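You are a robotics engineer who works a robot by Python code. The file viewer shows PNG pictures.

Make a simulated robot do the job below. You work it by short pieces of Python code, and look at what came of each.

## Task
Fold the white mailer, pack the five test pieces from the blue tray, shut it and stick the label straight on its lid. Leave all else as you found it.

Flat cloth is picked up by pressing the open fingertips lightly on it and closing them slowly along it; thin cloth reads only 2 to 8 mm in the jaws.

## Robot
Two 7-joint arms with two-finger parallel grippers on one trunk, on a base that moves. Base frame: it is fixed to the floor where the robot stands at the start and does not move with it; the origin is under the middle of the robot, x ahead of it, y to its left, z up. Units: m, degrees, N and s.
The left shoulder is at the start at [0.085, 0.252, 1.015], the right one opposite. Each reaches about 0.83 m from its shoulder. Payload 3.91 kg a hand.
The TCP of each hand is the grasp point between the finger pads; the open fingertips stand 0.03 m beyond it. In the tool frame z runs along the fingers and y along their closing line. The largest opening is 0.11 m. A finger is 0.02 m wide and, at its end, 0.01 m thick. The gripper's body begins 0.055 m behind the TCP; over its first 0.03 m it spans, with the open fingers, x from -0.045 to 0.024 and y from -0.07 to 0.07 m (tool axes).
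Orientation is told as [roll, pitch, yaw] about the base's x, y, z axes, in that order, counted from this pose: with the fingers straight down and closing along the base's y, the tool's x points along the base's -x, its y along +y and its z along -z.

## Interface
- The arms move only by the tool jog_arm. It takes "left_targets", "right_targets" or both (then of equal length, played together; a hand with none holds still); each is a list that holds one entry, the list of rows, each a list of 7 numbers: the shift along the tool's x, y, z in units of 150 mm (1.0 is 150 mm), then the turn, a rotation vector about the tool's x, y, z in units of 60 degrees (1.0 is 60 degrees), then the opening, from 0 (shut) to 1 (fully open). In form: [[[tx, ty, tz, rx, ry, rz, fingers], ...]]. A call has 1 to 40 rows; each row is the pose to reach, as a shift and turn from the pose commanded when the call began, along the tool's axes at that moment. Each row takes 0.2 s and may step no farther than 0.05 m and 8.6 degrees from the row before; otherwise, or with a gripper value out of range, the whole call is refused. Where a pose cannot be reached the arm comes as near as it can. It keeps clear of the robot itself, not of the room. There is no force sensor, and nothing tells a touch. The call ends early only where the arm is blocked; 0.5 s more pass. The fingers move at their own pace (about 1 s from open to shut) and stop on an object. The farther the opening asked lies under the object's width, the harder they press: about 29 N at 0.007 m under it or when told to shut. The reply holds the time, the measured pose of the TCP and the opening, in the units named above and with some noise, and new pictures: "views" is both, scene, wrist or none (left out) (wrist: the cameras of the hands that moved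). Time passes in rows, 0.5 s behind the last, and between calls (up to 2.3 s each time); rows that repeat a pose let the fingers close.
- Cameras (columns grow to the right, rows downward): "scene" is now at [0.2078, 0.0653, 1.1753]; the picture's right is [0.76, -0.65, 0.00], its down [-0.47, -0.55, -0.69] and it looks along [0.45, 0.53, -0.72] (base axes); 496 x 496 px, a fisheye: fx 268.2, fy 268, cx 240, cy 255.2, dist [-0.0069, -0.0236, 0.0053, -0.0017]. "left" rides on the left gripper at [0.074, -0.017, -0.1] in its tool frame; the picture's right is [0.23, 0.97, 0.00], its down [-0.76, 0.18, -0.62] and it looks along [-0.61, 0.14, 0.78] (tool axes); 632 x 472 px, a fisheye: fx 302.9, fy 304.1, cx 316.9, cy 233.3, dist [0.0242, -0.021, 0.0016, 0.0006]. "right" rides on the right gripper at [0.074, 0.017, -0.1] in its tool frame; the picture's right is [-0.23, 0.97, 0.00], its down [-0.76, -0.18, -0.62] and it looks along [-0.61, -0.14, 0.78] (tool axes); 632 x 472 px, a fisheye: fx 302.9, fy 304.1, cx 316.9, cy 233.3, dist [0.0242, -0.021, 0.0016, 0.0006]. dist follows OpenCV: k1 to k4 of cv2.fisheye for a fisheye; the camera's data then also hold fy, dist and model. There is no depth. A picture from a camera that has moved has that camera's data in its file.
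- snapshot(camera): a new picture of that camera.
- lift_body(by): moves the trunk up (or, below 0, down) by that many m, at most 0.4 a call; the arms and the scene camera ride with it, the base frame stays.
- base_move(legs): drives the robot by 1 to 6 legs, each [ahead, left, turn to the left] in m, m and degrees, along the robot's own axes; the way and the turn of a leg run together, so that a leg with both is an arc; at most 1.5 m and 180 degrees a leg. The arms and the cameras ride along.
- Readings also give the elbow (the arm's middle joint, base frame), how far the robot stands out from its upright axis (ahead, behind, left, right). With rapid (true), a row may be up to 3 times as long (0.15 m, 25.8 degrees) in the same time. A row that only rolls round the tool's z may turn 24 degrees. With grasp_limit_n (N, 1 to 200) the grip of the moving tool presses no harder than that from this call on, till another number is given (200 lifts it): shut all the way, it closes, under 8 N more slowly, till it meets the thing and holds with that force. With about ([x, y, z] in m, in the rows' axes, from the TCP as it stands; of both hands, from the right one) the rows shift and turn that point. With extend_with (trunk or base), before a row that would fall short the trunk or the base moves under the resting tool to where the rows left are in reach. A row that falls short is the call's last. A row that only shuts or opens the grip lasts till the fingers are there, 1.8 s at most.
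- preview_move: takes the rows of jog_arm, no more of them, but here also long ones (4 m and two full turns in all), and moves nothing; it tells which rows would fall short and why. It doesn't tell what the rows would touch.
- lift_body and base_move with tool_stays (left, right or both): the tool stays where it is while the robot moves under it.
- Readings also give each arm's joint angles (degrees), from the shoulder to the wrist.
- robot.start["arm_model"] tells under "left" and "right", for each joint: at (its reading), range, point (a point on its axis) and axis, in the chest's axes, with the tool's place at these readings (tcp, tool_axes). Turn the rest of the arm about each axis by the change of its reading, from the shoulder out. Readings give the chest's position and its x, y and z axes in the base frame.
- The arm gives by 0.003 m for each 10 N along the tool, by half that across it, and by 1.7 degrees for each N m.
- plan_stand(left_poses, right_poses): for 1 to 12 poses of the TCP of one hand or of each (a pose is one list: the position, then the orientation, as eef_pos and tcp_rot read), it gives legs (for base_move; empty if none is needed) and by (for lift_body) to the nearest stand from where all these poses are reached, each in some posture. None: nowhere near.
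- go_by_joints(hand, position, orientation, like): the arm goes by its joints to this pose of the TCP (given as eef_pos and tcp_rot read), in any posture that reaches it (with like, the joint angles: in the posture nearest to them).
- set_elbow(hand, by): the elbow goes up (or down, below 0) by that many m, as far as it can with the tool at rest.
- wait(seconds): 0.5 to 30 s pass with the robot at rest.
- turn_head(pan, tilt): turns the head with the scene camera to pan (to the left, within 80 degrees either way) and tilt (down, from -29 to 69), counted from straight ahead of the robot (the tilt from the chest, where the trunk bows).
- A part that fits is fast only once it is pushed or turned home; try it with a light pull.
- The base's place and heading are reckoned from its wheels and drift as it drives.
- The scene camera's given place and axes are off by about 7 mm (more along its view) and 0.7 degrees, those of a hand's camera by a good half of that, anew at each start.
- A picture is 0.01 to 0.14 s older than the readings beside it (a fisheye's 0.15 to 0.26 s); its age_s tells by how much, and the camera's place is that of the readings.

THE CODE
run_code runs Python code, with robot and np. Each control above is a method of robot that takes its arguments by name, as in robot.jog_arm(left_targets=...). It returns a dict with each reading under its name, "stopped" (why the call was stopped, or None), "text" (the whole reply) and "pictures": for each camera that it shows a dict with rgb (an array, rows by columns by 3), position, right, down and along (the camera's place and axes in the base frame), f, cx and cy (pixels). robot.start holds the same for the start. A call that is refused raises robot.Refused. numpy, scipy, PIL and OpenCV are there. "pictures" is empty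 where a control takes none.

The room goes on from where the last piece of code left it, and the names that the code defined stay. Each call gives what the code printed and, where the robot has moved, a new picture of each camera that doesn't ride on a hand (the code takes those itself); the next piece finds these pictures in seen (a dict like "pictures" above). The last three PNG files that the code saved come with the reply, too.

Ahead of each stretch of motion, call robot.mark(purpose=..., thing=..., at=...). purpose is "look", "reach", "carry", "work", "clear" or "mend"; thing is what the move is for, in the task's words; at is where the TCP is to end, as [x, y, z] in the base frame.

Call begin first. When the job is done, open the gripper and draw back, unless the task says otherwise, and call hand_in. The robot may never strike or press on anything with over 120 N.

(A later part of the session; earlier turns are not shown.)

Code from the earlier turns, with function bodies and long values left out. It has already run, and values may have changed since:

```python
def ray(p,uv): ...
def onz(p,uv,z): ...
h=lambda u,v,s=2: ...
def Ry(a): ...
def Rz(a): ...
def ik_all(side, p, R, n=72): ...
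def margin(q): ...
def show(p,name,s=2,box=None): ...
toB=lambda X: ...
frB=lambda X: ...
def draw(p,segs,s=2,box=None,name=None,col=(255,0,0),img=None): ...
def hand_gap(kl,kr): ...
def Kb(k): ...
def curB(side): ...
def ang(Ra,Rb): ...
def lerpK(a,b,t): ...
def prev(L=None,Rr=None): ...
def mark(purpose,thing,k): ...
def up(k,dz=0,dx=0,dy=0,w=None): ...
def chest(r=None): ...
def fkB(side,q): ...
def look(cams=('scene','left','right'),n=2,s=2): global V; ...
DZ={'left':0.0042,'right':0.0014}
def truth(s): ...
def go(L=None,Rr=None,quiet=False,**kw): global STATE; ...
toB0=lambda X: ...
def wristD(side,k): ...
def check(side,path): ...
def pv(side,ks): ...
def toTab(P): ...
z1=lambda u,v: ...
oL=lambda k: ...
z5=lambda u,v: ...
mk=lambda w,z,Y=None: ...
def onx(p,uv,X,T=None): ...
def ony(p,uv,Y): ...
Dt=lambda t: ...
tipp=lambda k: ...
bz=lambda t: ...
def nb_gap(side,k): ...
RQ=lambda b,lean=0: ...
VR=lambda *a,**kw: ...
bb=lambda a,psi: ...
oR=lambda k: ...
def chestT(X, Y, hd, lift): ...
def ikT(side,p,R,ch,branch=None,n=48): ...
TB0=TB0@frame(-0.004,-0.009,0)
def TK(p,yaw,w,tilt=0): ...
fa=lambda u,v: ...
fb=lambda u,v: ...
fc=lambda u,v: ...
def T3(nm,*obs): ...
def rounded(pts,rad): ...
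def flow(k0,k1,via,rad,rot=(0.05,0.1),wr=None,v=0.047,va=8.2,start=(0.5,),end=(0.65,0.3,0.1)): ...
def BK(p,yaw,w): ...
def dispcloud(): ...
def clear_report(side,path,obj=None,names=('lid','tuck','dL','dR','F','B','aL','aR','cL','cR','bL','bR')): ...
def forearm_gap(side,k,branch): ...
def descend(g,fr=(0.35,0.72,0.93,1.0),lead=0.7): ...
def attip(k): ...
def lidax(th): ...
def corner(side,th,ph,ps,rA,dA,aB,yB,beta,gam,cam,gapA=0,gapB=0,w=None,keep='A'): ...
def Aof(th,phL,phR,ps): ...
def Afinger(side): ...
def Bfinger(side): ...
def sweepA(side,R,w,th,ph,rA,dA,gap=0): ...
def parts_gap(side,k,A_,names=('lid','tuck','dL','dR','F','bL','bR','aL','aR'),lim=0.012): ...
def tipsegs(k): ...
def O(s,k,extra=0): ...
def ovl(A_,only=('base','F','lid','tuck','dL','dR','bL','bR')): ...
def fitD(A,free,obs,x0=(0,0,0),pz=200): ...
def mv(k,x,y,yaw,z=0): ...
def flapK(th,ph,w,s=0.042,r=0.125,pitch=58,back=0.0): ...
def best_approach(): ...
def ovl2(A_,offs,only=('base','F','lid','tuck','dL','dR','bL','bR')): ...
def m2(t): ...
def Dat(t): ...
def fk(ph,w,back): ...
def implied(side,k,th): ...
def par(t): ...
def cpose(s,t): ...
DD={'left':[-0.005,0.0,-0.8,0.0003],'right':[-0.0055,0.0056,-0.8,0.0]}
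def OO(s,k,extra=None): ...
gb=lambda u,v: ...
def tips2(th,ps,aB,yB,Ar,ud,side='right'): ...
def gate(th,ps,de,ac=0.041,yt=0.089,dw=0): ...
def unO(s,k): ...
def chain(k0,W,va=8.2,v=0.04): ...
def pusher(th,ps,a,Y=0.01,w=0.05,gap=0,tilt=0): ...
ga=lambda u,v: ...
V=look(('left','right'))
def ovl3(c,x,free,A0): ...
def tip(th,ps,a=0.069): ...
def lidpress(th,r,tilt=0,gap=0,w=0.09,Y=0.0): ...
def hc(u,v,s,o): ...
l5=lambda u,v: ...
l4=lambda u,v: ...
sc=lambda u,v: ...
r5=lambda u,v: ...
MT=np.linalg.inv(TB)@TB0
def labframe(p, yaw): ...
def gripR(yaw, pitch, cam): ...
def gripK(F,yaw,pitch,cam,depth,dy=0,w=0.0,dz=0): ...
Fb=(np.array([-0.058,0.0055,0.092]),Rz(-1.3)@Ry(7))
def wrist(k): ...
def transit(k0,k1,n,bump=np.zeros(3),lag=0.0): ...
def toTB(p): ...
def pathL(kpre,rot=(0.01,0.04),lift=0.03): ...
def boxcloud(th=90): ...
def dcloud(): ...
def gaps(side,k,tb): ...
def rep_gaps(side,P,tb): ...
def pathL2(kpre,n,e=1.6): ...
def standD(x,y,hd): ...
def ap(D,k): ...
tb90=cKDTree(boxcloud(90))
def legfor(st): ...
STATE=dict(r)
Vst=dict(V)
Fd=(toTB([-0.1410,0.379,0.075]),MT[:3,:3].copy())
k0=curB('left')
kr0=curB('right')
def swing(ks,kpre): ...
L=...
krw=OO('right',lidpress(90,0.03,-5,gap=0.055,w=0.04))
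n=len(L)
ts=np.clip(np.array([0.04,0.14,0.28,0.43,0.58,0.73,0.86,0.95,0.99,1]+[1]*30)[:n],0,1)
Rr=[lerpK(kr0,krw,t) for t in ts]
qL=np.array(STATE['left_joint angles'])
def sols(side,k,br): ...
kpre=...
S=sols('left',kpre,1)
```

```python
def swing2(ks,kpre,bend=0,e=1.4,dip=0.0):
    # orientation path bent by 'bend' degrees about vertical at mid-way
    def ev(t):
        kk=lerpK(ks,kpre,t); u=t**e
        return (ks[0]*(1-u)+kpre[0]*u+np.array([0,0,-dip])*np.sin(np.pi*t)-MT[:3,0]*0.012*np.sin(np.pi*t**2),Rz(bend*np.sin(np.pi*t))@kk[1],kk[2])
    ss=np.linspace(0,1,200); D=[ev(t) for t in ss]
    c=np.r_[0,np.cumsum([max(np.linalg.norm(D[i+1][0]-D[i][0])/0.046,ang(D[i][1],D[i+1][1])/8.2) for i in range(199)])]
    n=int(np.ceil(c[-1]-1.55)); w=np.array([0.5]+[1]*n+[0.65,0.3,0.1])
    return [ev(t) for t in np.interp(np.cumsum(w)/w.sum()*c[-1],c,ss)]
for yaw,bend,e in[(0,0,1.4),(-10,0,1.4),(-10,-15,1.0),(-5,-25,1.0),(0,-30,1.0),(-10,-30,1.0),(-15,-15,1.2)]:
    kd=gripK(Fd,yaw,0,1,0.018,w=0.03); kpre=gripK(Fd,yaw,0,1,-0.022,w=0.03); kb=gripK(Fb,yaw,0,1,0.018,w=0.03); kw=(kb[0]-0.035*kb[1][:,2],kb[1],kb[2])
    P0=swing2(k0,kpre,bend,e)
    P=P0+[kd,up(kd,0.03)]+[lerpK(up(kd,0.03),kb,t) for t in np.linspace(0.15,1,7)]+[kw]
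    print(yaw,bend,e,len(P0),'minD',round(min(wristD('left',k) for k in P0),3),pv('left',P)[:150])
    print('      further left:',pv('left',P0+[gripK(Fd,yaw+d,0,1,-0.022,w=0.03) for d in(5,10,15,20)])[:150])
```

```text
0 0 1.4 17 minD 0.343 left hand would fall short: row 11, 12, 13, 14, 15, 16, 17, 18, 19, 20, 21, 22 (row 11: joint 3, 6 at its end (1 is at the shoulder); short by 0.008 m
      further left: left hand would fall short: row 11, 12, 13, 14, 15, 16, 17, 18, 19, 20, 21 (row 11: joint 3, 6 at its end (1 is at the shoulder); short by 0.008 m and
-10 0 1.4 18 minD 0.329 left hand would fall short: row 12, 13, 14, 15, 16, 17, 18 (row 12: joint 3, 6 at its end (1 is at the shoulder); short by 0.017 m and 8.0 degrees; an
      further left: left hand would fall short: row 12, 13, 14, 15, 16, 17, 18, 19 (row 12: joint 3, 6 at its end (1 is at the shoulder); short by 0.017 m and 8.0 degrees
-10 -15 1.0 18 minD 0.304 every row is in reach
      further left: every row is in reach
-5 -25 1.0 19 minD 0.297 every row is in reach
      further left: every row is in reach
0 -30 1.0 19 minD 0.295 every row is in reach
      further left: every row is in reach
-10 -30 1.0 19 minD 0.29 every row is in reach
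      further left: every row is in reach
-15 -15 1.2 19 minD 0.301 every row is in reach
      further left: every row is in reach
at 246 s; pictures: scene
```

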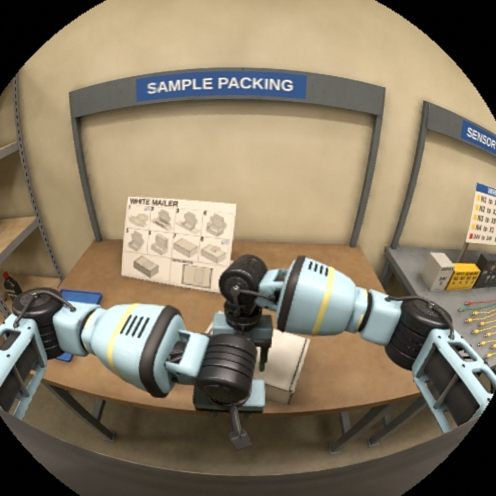

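```python
CAM=1
kd=gripK(Fd,0,0,CAM,0.018,w=0.03); kpre=gripK(Fd,0,0,CAM,-0.022,w=0.03); kb=gripK(Fb,0,0,CAM,0.018,w=0.03); kw=(kb[0]-0.035*kb[1][:,2],kb[1],kb[2])
for bend in(-15,-20,-25):
    P0=swing2(k0,kpre,bend,1.0)
    P=P0+[kd,up(kd,0.03)]+[lerpK(up(kd,0.03),kb,t) for t in np.linspace(0.15,1,7)]+[kw]
    print(bend,len(P0),pv('left',P)[:150],'|',pv('left',P0+[gripK(Fd,d,0,1,-0.022,w=0.03) for d in(5,10,15,20)])[:100])
L=swing2(k0,kpre,-25,1.0); rep_gaps('left',L,tb90)
n=len(L); ts=np.clip(np.array([0.04,0.14,0.28,0.43,0.58,0.73,0.86,0.95,0.99,1]+[1]*30)[:n],0,1)
Rr=[lerpK(kr0,krw,t) for t in ts]; print(check('left',L),check('right',Rr)); prev(L,Rr)
```

```text
-15 18 every row is in reach | every row is in reach
-20 18 every row is in reach | every row is in reach
-25 18 every row is in reach | every row is in reach
   box [92, 94, 97, 100, 100, 98, 97, 97, 99, 101, 104, 108, 110, 112, 113, 113, 114, 114]
   disp [147, 137, 128, 119, 112, 105, 98, 91, 84, 78, 74, 72, 70, 65, 58, 51, 48, 47]
   lab [142, 132, 123, 115, 106, 97, 88, 79, 71, 64, 57, 52, 47, 43, 35, 29, 26, 25]
   tab [194, 194, 195, 196, 106, 103, 101, 98, 95, 95, 94, 94, 57, 51, 50, 45, 44, 44]
   D [382, 375, 366, 356, 345, 333, 321, 311, 303, 300, 302, 311, 326, 346, 368, 383, 390, 393]
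[] []
rows 18 min hand gap 0.045 at 0
every row is in reach
at 246 s; pictures: scene
```

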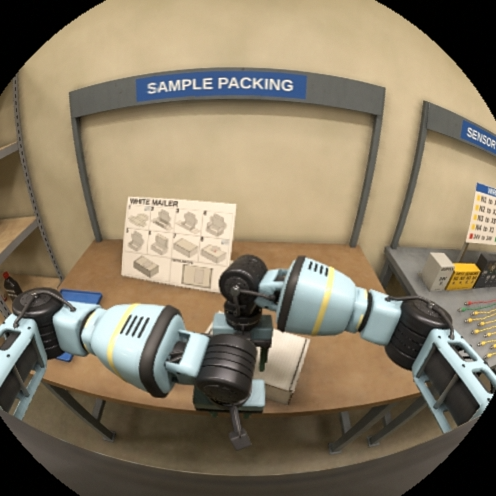

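```python
L=swing2(k0,kpre,-20,1.0); assert len(L)==len(Rr) and not check('left',L)
mark('reach','label',kpre)
go(L,Rr); look(); print(STATE['left_elbow'])
```

```text
t 250.1 q L [80.6, 30.3, -145.4, 116.3, -42.6, -113.8, 43.0] R [91.5, 10.3, -82.7, 67.7, -108.8, 88.8, 78.6]
left true [-0.2203  0.1772  0.0747] true-cmd mm [-1.8  0.6 -0.3] rot [ 0.07 -0.05  0.06] w 0.03
right true [0.0473 0.0047 0.1624] true-cmd mm [ 1.4  0.6 -1.3] rot [-0.25 -0.14  0.09] w 0.0409
[0.0895, 0.8136, 1.0859]
at 250 s; pictures: scene, scene.png, left.png, right.png
```

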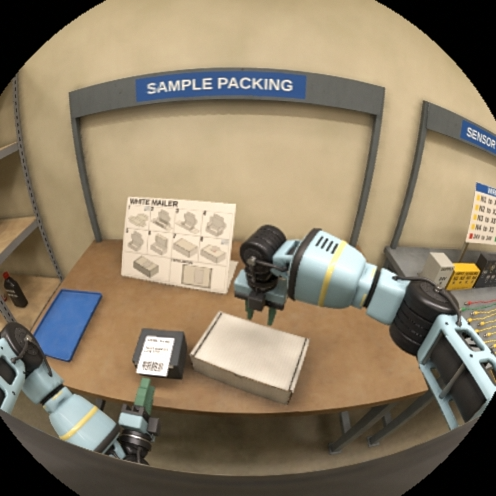

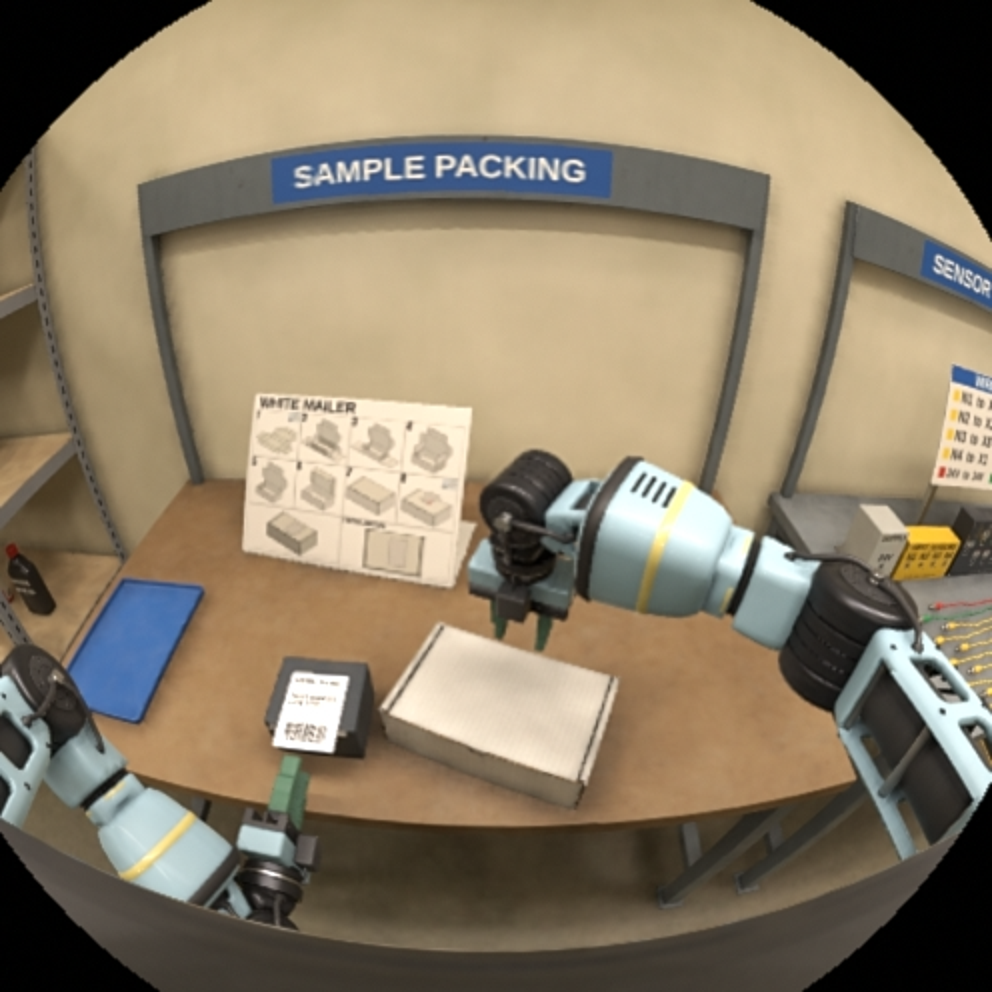

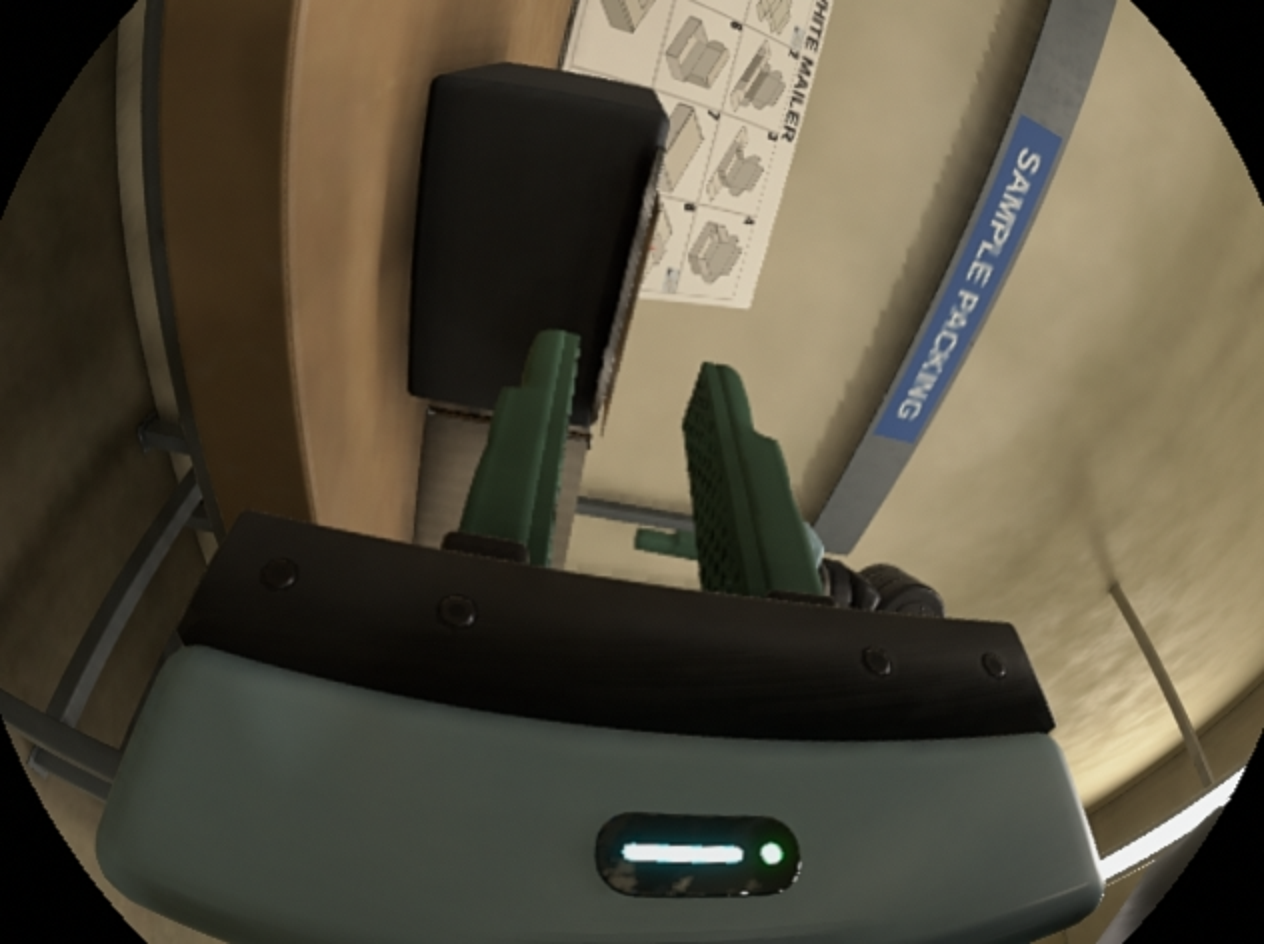

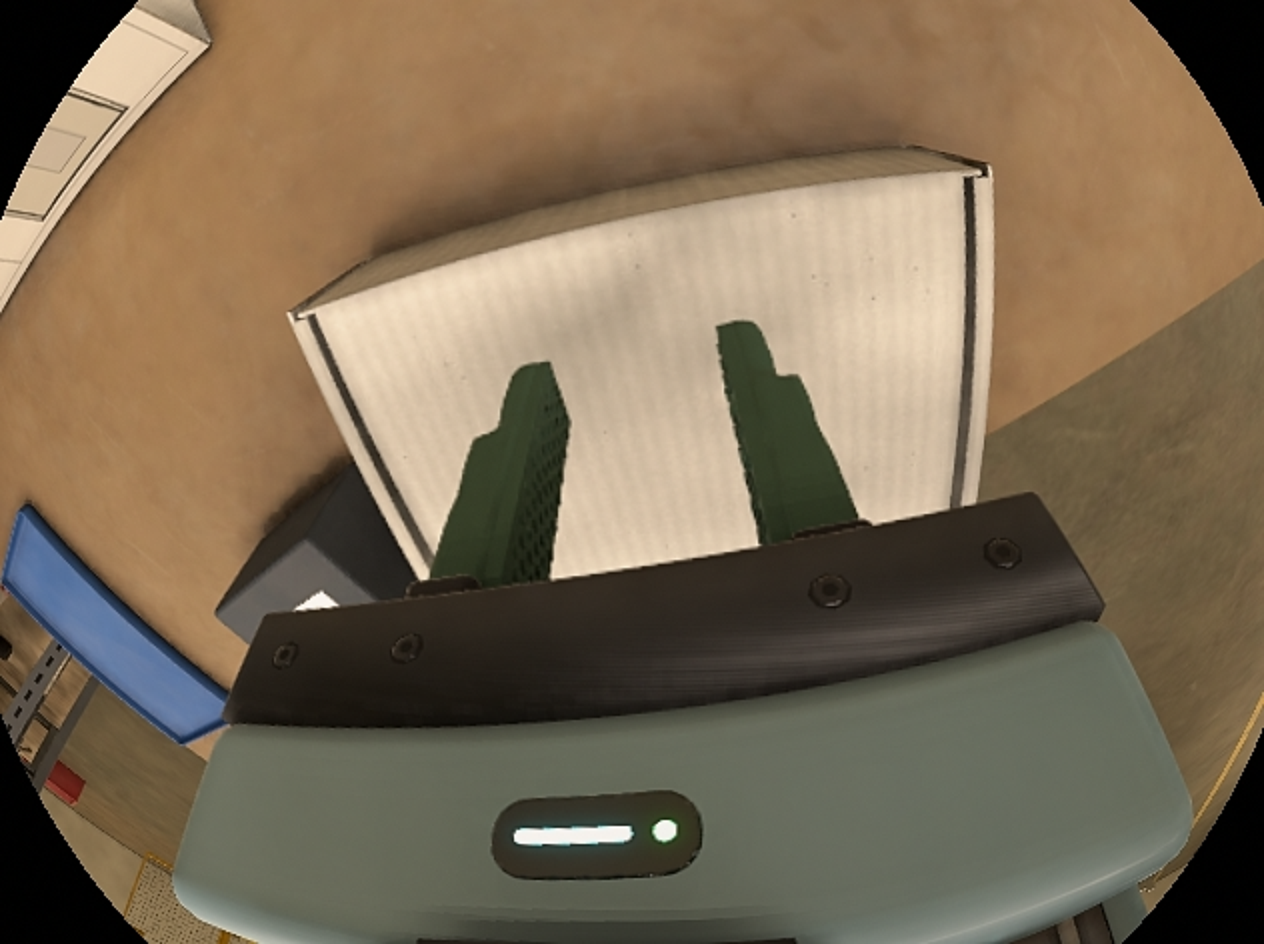

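```python
look(n=6); Vpre=dict(V)
p=dict(V['left']); p['rgb']=np.clip((V['left']['rgb']/255.)**0.6*255,0,255).astype(np.uint8)
show(p,'l.png',6,(260,50,380,240))
Lc=np.array([(0,-0.038,0),(0,0.038,0),(0.114,0.038,0),(0.114,-0.038,0)])
def labsegs(F,Lc=Lc): W=[frB(F[1]@c+F[0]) for c in Lc]; return [(W[i],W[(i+1)%4]) for i in range(4)]
draw(p,labsegs(Fd),6,(260,50,380,240),'l2.png')
show(V['scene'],'s.png',10,(120,320,200,420))
```

```text
at 250 s; pictures: l.png, l2.png, s.png
```

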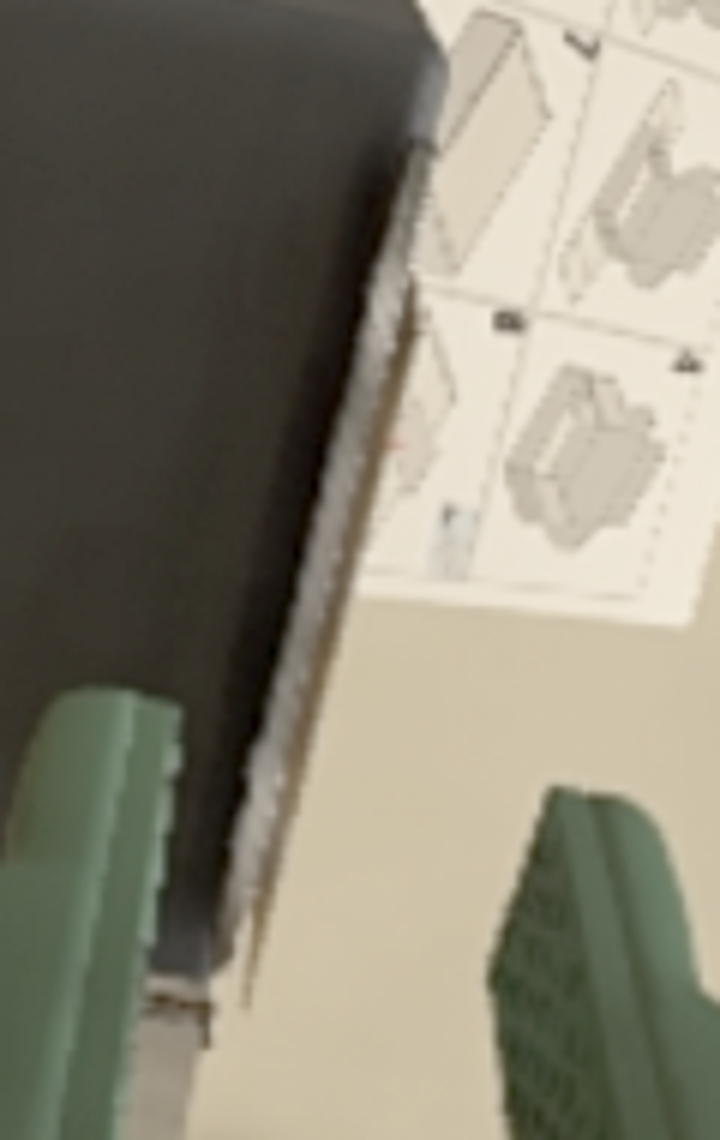

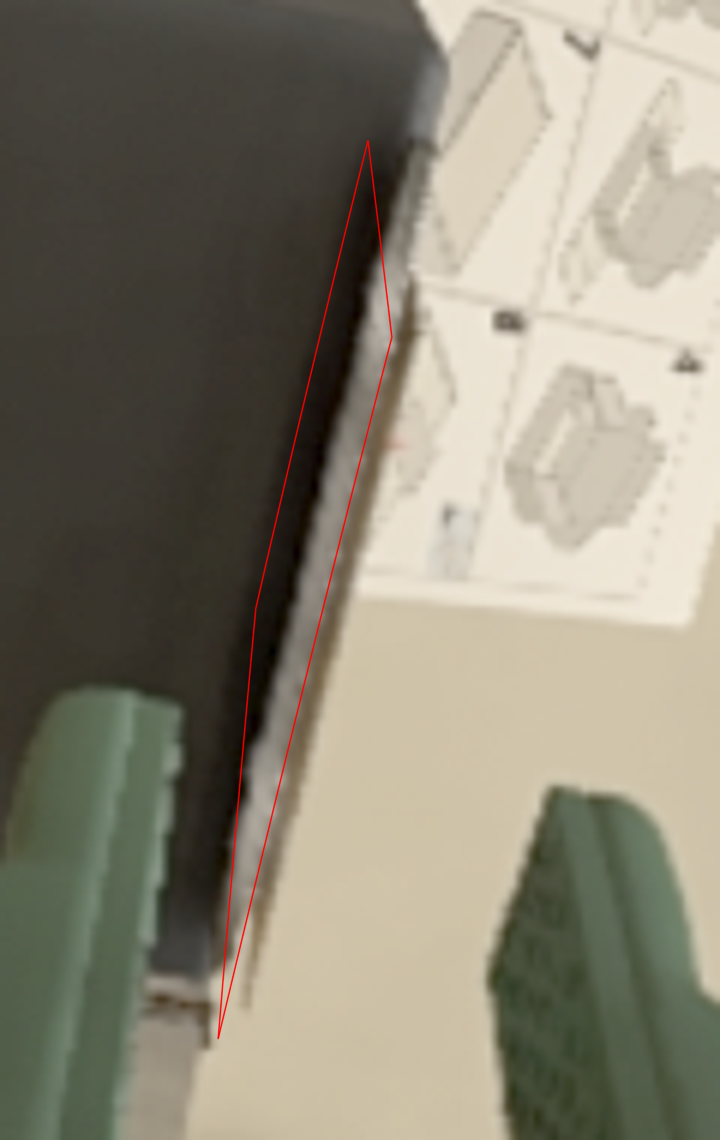

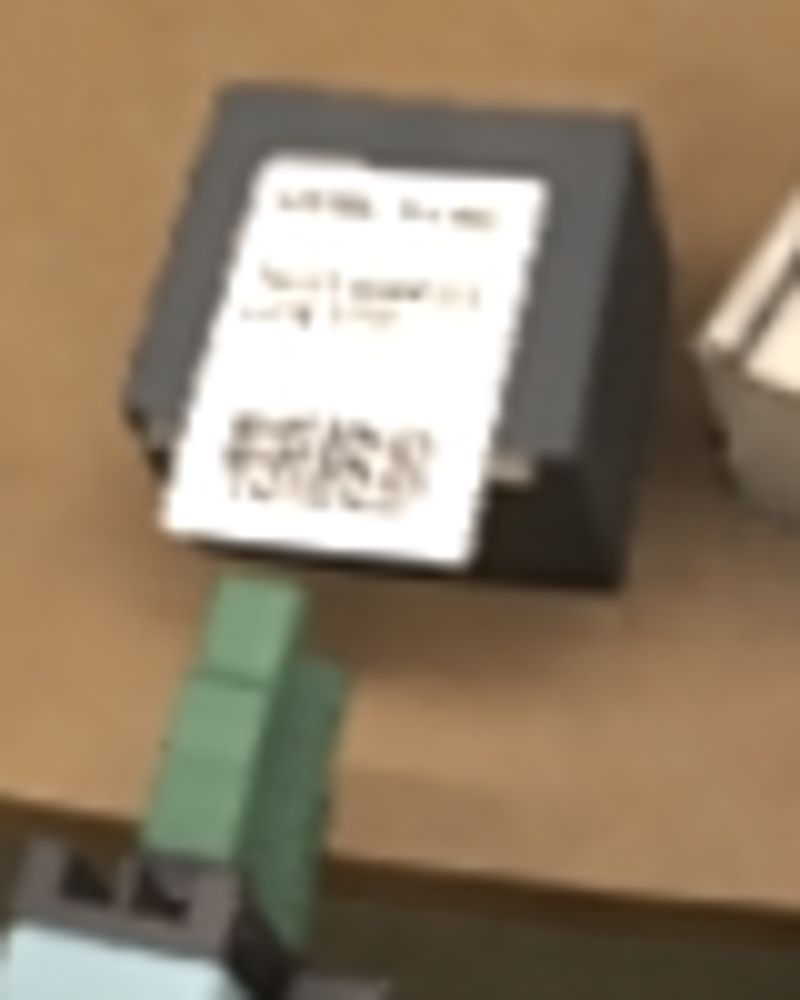

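```python
lp=lambda u,v:(Vpre['left'],hc(u,v,6,(260,50))); sp=lambda u,v:(Vpre['scene'],hc(u,v,10,(120,320)))
a=T3('NR',lp(247,1008),sp(470,568)); b=T3('NL',lp(421,325),sp(160,527))
a=T3('NR',lp(247,1008),(Vst['left'],h(905,571)),(Vst['right'],h(235,426))); b=T3('NL',lp(421,325),(Vst['left'],h(1019,584)),(Vst['right'],h(139,462)))
T3('barR',lp(232,945),sp(532,480),(Vst['right'],h(216,378)))
z=0.077
print([np.round(toB0(onz(*sp(*uv),TB0[2,3]+z)[0]),4) for uv in[(470,568),(160,527),(548,180),(263,155),(532,480)]])
print([np.round(toB0(onz(*l5(*uv),TB0[2,3]+z)[0]),4) for uv in [(346,119),(765,159),(112,885),(503,830),(212,312),(762,325)]])
kt=truth('left'); print('tips',toTab(kt[0]+0.03*kt[1][:,2]),np.round(MT[:3,:3].T@kt[1],3))
draw(V['scene'],tipsegs('left',kt) if False else labsegs((toTB([-0.141,0.376,0.077]),MT[:3,:3])),10,(120,320,200,420),'s.png');
```

```text
NR [-0.1398  0.341   0.0759] [array([-3.3,  4.1]), array([-1., -1.])]
NL [-0.142   0.4175  0.0764] [array([-2. ,  2.2]), array([-0.6, -0.3])]
NR [-0.14    0.3403  0.0766] [array([-2.6,  5.4]), array([1.6, 0.5]), array([-3.3, -1.4])]
NL [-0.1427  0.4165  0.0763] [array([-2.5,  4.3]), array([ 1.6, -0.7]), array([-2.2, -0.5])]
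barR [-0.1158  0.3305  0.0758] [array([-2.3,  6.3]), array([-1.1, -0.2]), array([-3.2, -1.9])]
[array([-0.1428,  0.3377,  0.077 ]), array([-0.143 ,  0.4156,  0.077 ]), array([-0.0263,  0.3401,  0.077 ]), array([-0.0268,  0.4186,  0.077 ]), array([-0.1168,  0.3274,  0.077 ])]
[array([-0.1404,  0.3396,  0.077 ]), array([-0.1411,  0.4154,  0.077 ]), array([-0.0271,  0.3409,  0.077 ]), array([-0.0276,  0.4177,  0.077 ]), array([-0.1169,  0.3272,  0.077 ]), array([-0.1175,  0.427 ,  0.077 ])]
tips [[-0.1644  0.3802  0.0747]] [[-0.001 -0.001  1.   ]
 [ 1.    -0.001  0.001]
 [ 0.001  1.     0.001]]
at 250 s; pictures: s.png
```

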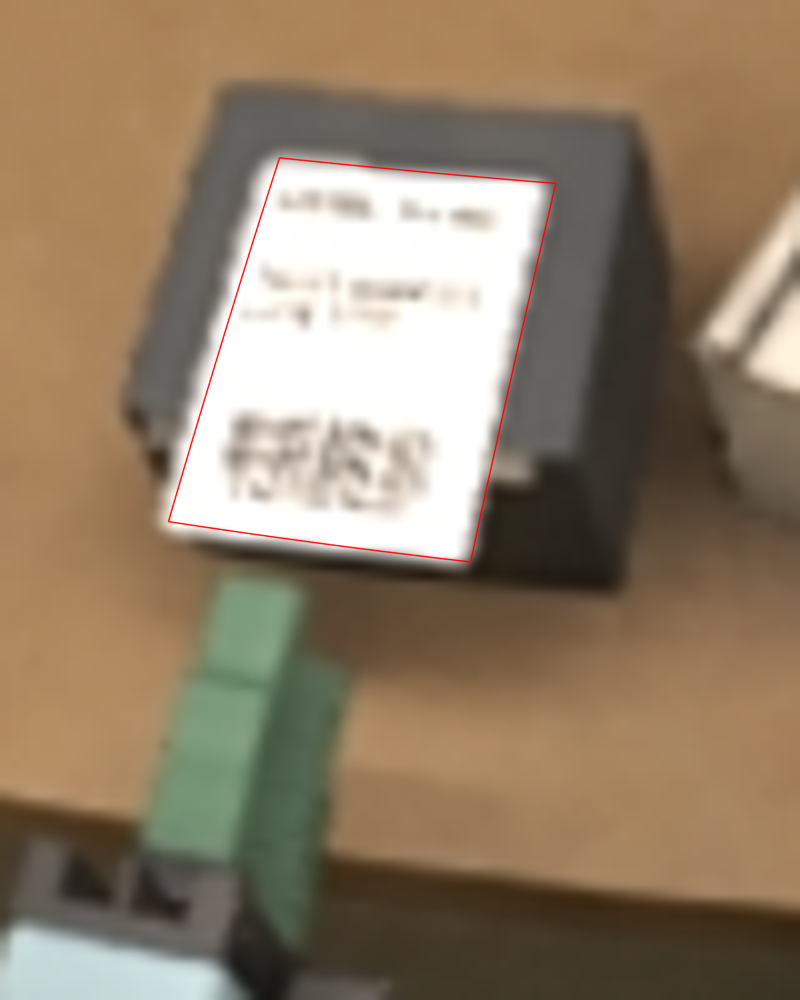

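```python
draw(p,tipsegs(truth('left'))+labsegs((toTB([-0.1405,0.379,0.077]),MT[:3,:3]@Rz(0.9))),6,(260,50,380,240),'l2.png')
Fd=(toTB([-0.1408,0.3785,0.0770]),MT[:3,:3]@Rz(0.9))
kd=gripK(Fd,0,0,CAM,0.0185,w=0.014); k0=curB('left')
L=[lerpK(k0,kd,t) for t in(0.2,0.55,0.85,0.97,1)]
print(check('left',L),pv('left',L))
mark('reach','label',kd)
go(L,None); look(n=4)
p=dict(V['left']); p['rgb']=np.clip((V['left']['rgb']/255.)**0.6*255,0,255).astype(np.uint8)
draw(p,[],5,(250,70,400,290),'l.png'); show(V['scene'],'s.png',10,(120,320,200,420))
```

```text
[] every row is in reach
t 251.4 q L [76.2, 36.3, -132.6, 111.9, -45.9, -101.9, 38.0] R [91.5, 10.2, -82.7, 67.7, -108.8, 88.8, 78.5]
left true [-0.1819  0.1893  0.075 ] true-cmd mm [-1.9 -0.6 -2. ] rot [ 0.07 -0.17 -0.25] w 0.0138
right true [0.047  0.0049 0.1626] true-cmd mm [ 1.1  0.8 -1.2] rot [-0.25 -0.16  0.11] w 0.0409
at 251 s; pictures: scene, right.png, l.png, s.png
```

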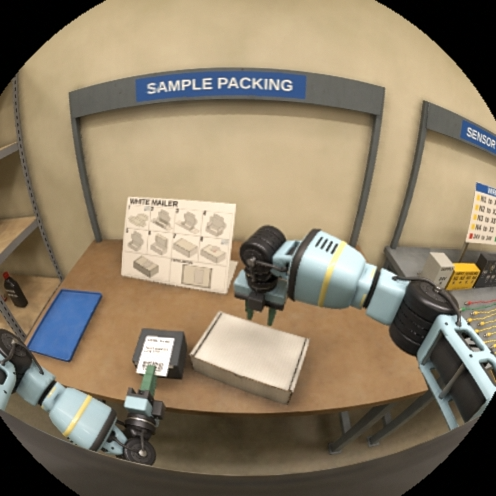

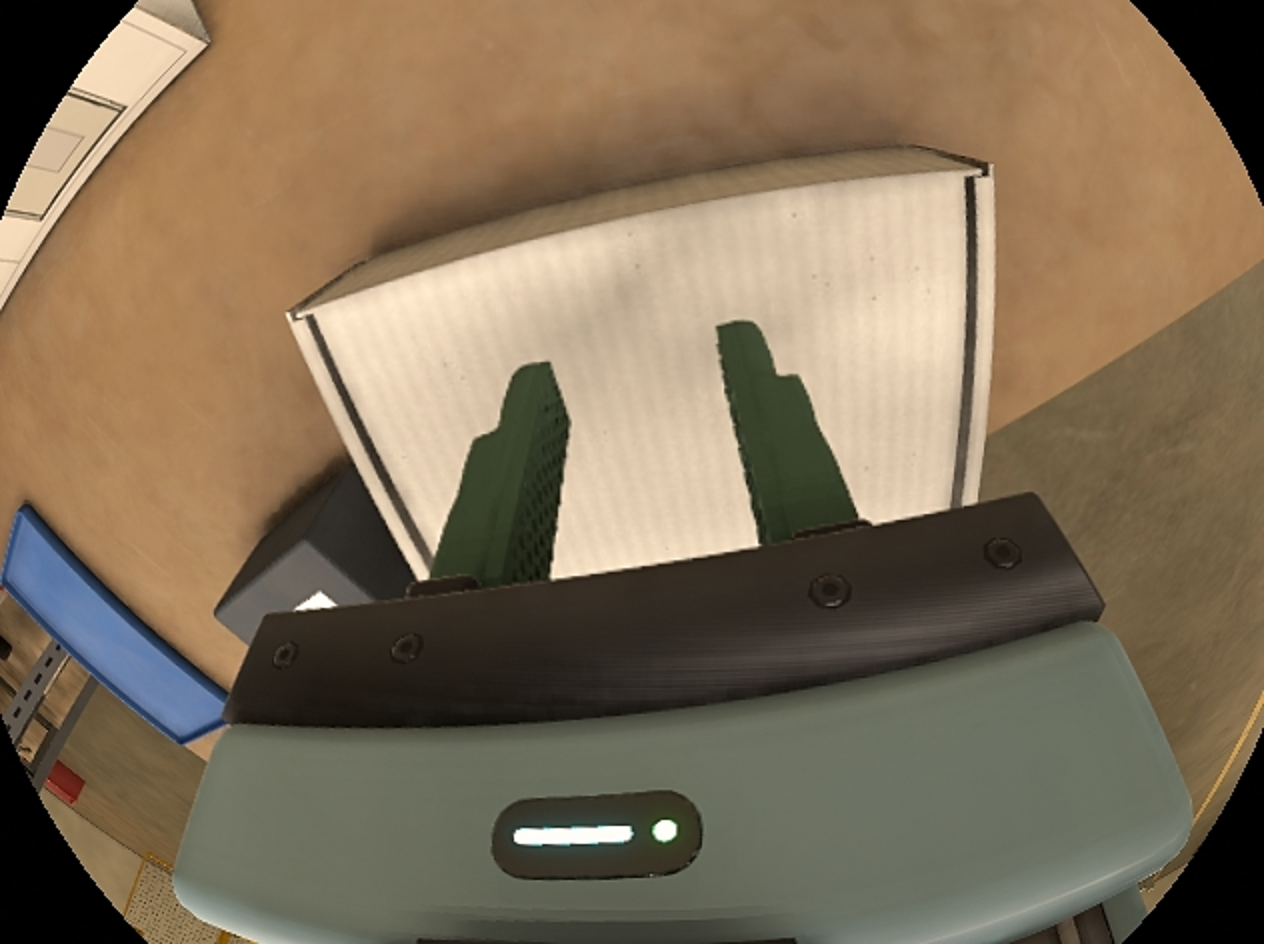

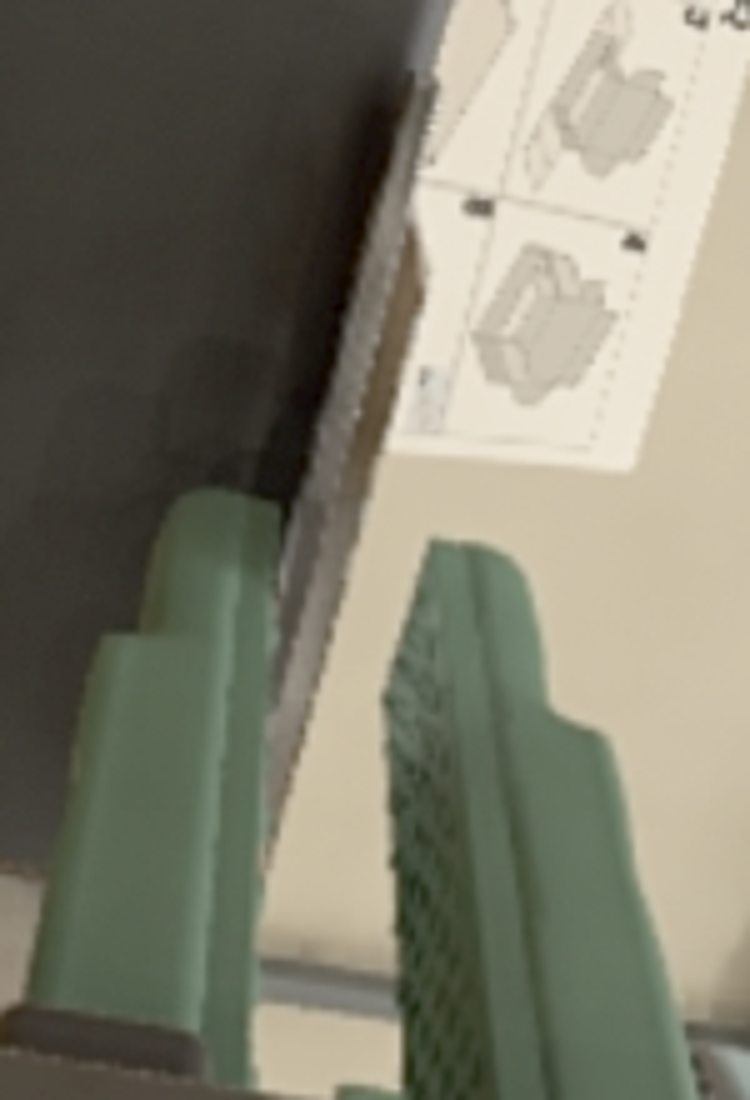

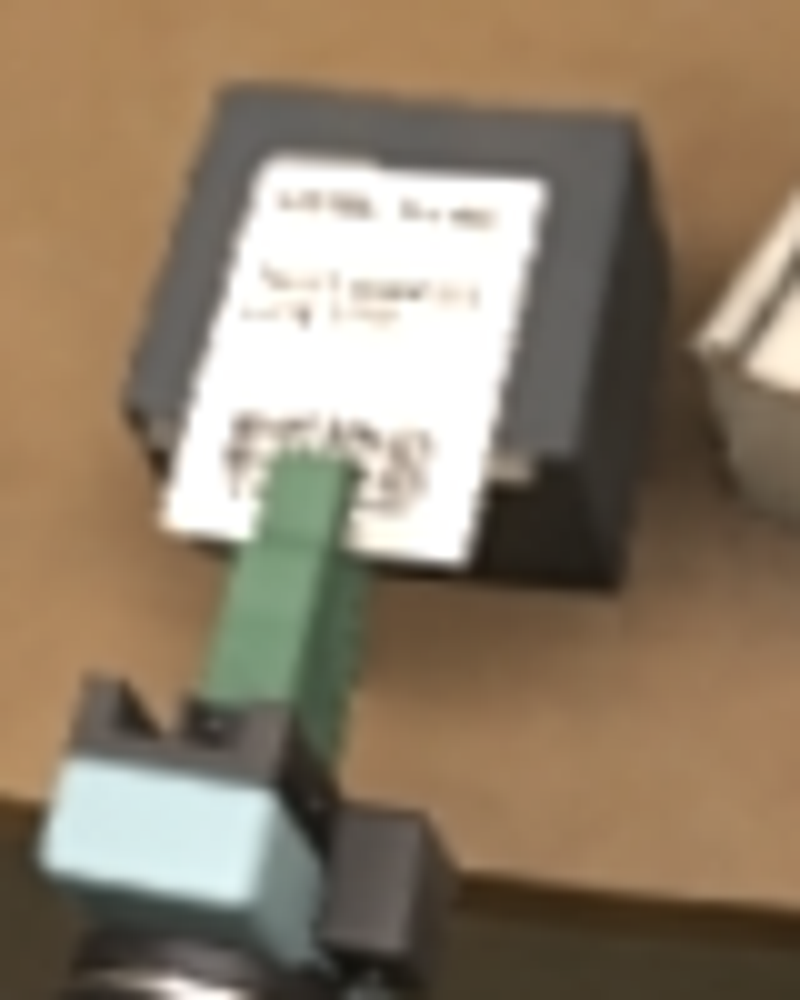

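```python
kt=truth('left'); print(kt[0],STATE['left_eef_pos'],TB0[2,3],DZ)
draw(p,tipsegs(kt)+labsegs(Fd),5,(250,70,400,290),'l.png')
Vg=dict(V)
# label's near edge in tool frame, assuming its distance along the fingers
for zt_ in(0.010,0.013,0.016):
    o=[]
    for uv in[(431,275),(385,452),(330,660),(268,880)]:
        d=ray(V['left'],hc(*uv,5,(250,70)))[0]; c=V['left']['position']; P_,R_,_=Kb(kt); cl=R_.T@(c-P_); dl=R_.T@d
        o.append(np.round((cl+dl*(zt_-cl[2])/dl[2])[:2]*1000,1))
    print(zt_,o)
```

```text
[-0.1819  0.1893  0.075 ] [0.2761, 0.6748, 0.8764] 0.798177144555002 {'left': 0.0042, 'right': 0.0014}
0.01 [array([41.3,  2.1]), array([26.1,  2.3]), array([6. , 2.6]), array([-19.8,   2.4])]
0.013 [array([40.4,  2.5]), array([24.8,  2.8]), array([4.1, 3. ]), array([-22.4,   2.8])]
0.016 [array([39.5,  2.9]), array([23.5,  3.2]), array([2.2, 3.4]), array([-24.9,   3.3])]
at 251 s; pictures: l.png
```

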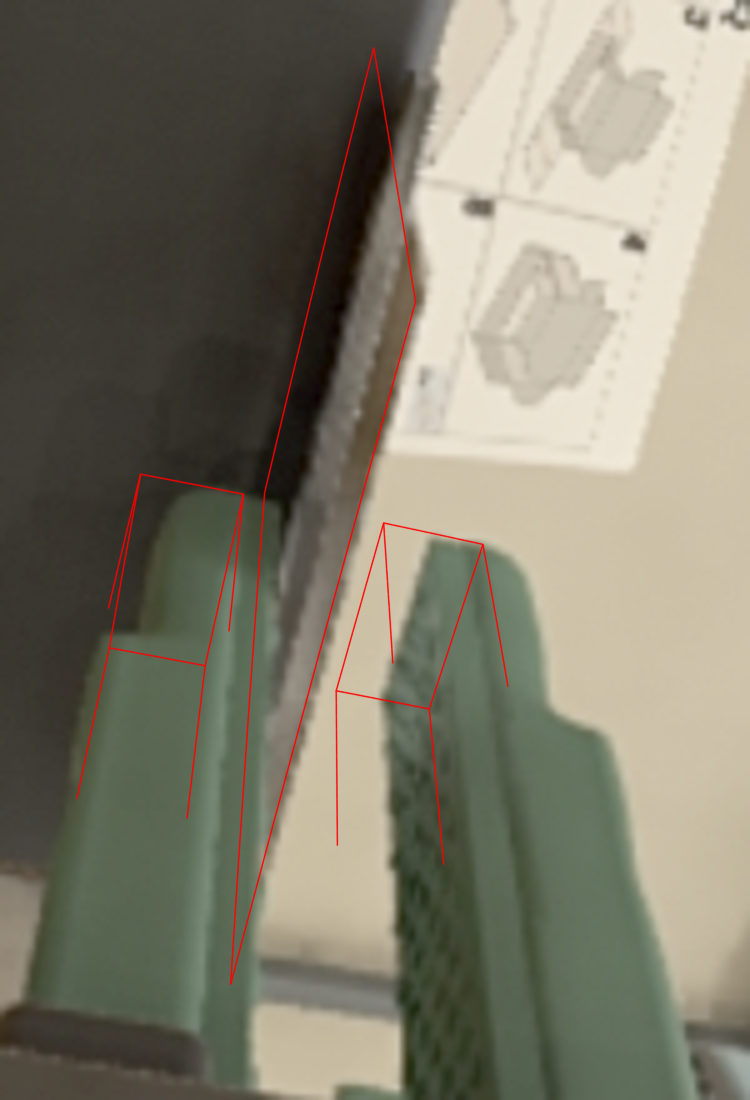

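```python
k0=curB('left'); kc=(k0[0],k0[1],0.0)
mark('reach','label',kc)
go([kc],None); look(n=4)
def gam(c): p=dict(V[c]); p['rgb']=np.clip((V[c]['rgb']/255.)**0.6*255,0,255).astype(np.uint8); return p
draw(gam('left'),[],5,(250,70,400,290),'l.png'); show(V['scene'],'s.png',10,(120,320,200,420))
```

```text
t 252.0 q L [76.3, 36.3, -132.7, 112.0, -45.9, -101.9, 38.0] R [91.5, 10.2, -82.8, 67.7, -108.8, 88.8, 78.5]
left true [-0.1819  0.1893  0.0752] true-cmd mm [-1.8 -0.6 -1.8] rot [ 0.08 -0.19 -0.29] w 0.0002
right true [0.0471 0.0048 0.1626] true-cmd mm [ 1.2  0.7 -1.2] rot [-0.25 -0.16  0.09] w 0.0409
at 252 s; pictures: scene, right.png, l.png, s.png
```

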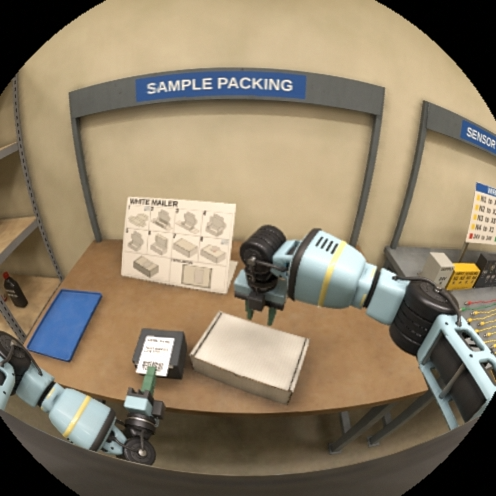

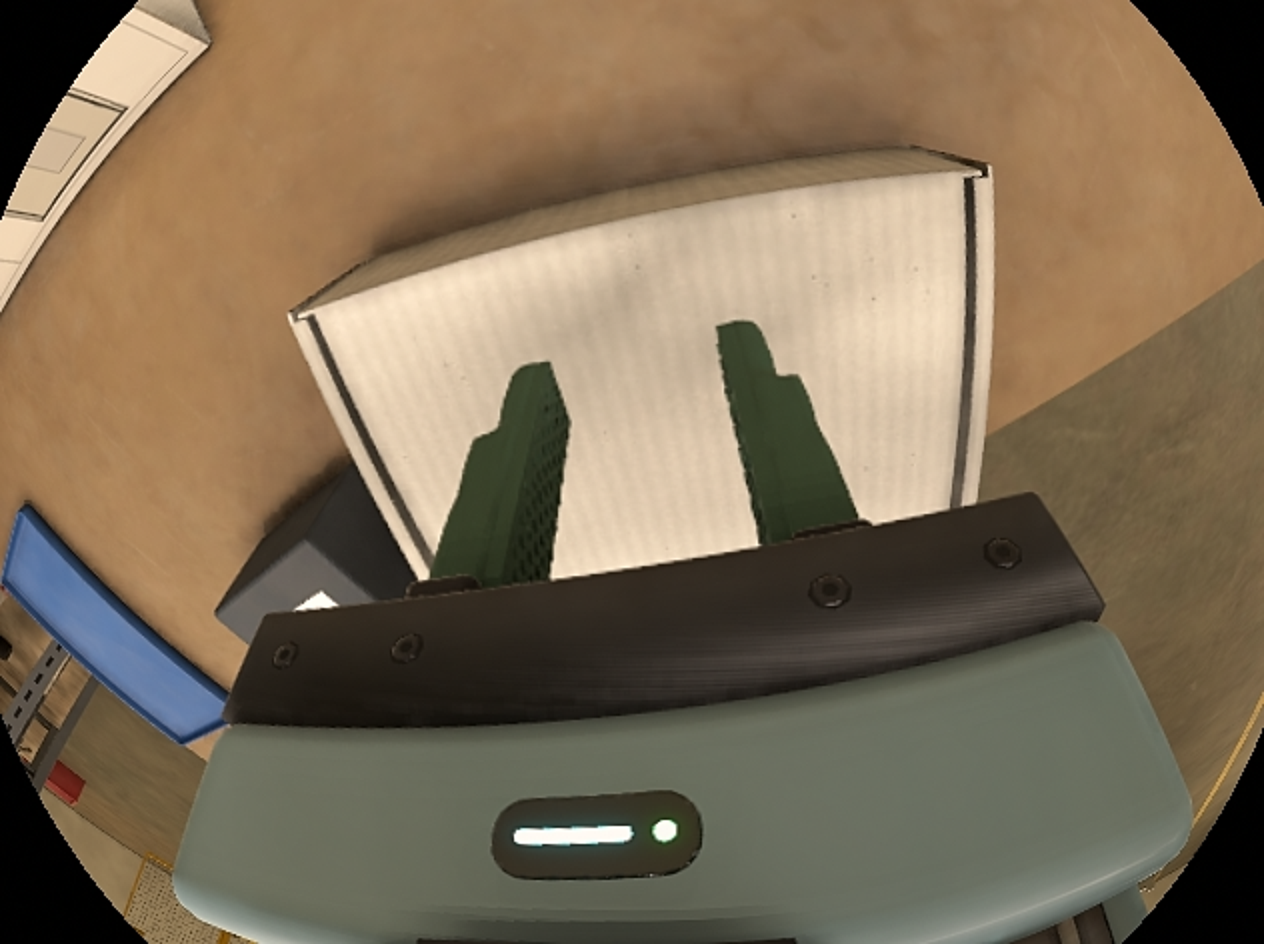

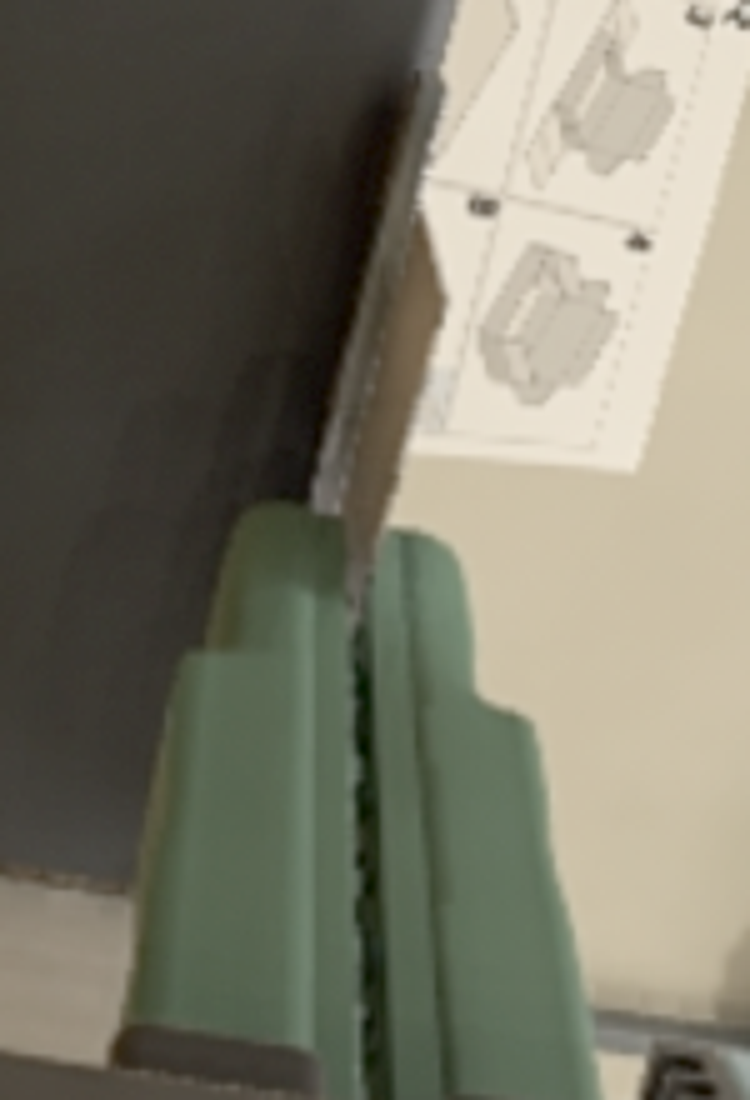

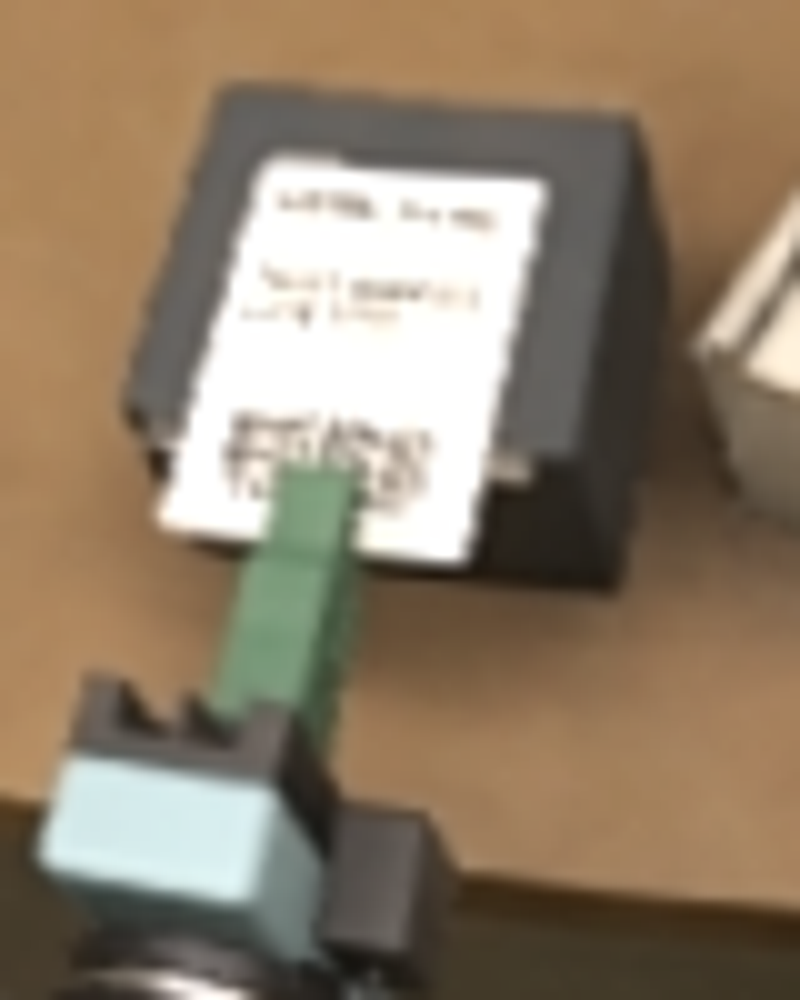

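```python
kg=curB('left'); tip0=kg[0]+0.03*kg[1][:,2]; ax=Fd[1]
def peelK(hh,al,fw):
    R=ax@Ry(al)@ax.T@kg[1]; return (tip0+ax@np.array([fw,0,hh])-0.03*R[:,2],R,0.0)
def peel(hh,c=0.22): return peelK(hh,np.degrees(np.arcsin(hh/0.097)),c*hh)
L=[peel(x) for x in(0.003,0.009,0.016,0.022,0.025,0.0255)]
print(check('left',L),pv('left',L+[peel(0.035),peel(0.045),up(peel(0.045),0.02)]),[round(wristD('left',k),3) for k in L+[peel(0.045)]])
mark('work','label (peel it off the dispenser)',L[-1])
go(L,None); look(n=4)
draw(gam('left'),[],4,(200,20,420,290),'l.png'); show(V['scene'],'s.png',10,(120,320,200,420))
```

```text
[] every row is in reach [np.float64(0.402), np.float64(0.386), np.float64(0.369), np.float64(0.355), np.float64(0.349), np.float64(0.348), np.float64(0.316)]
t 253.5 q L [79.2, 45.9, -121.9, 125.9, -31.1, -89.4, 26.3] R [91.4, 10.2, -82.8, 67.6, -108.8, 88.8, 78.5]
left true [-0.1762  0.1905  0.1075] true-cmd mm [-2.4 -1.7 -2.9] rot [-0.27 -0.09  0.02] w 0.0002
right true [0.047  0.0049 0.1624] true-cmd mm [ 1.1  0.7 -1.3] rot [-0.26 -0.14  0.11] w 0.0409
at 253 s; pictures: scene, right.png, l.png, s.png
```

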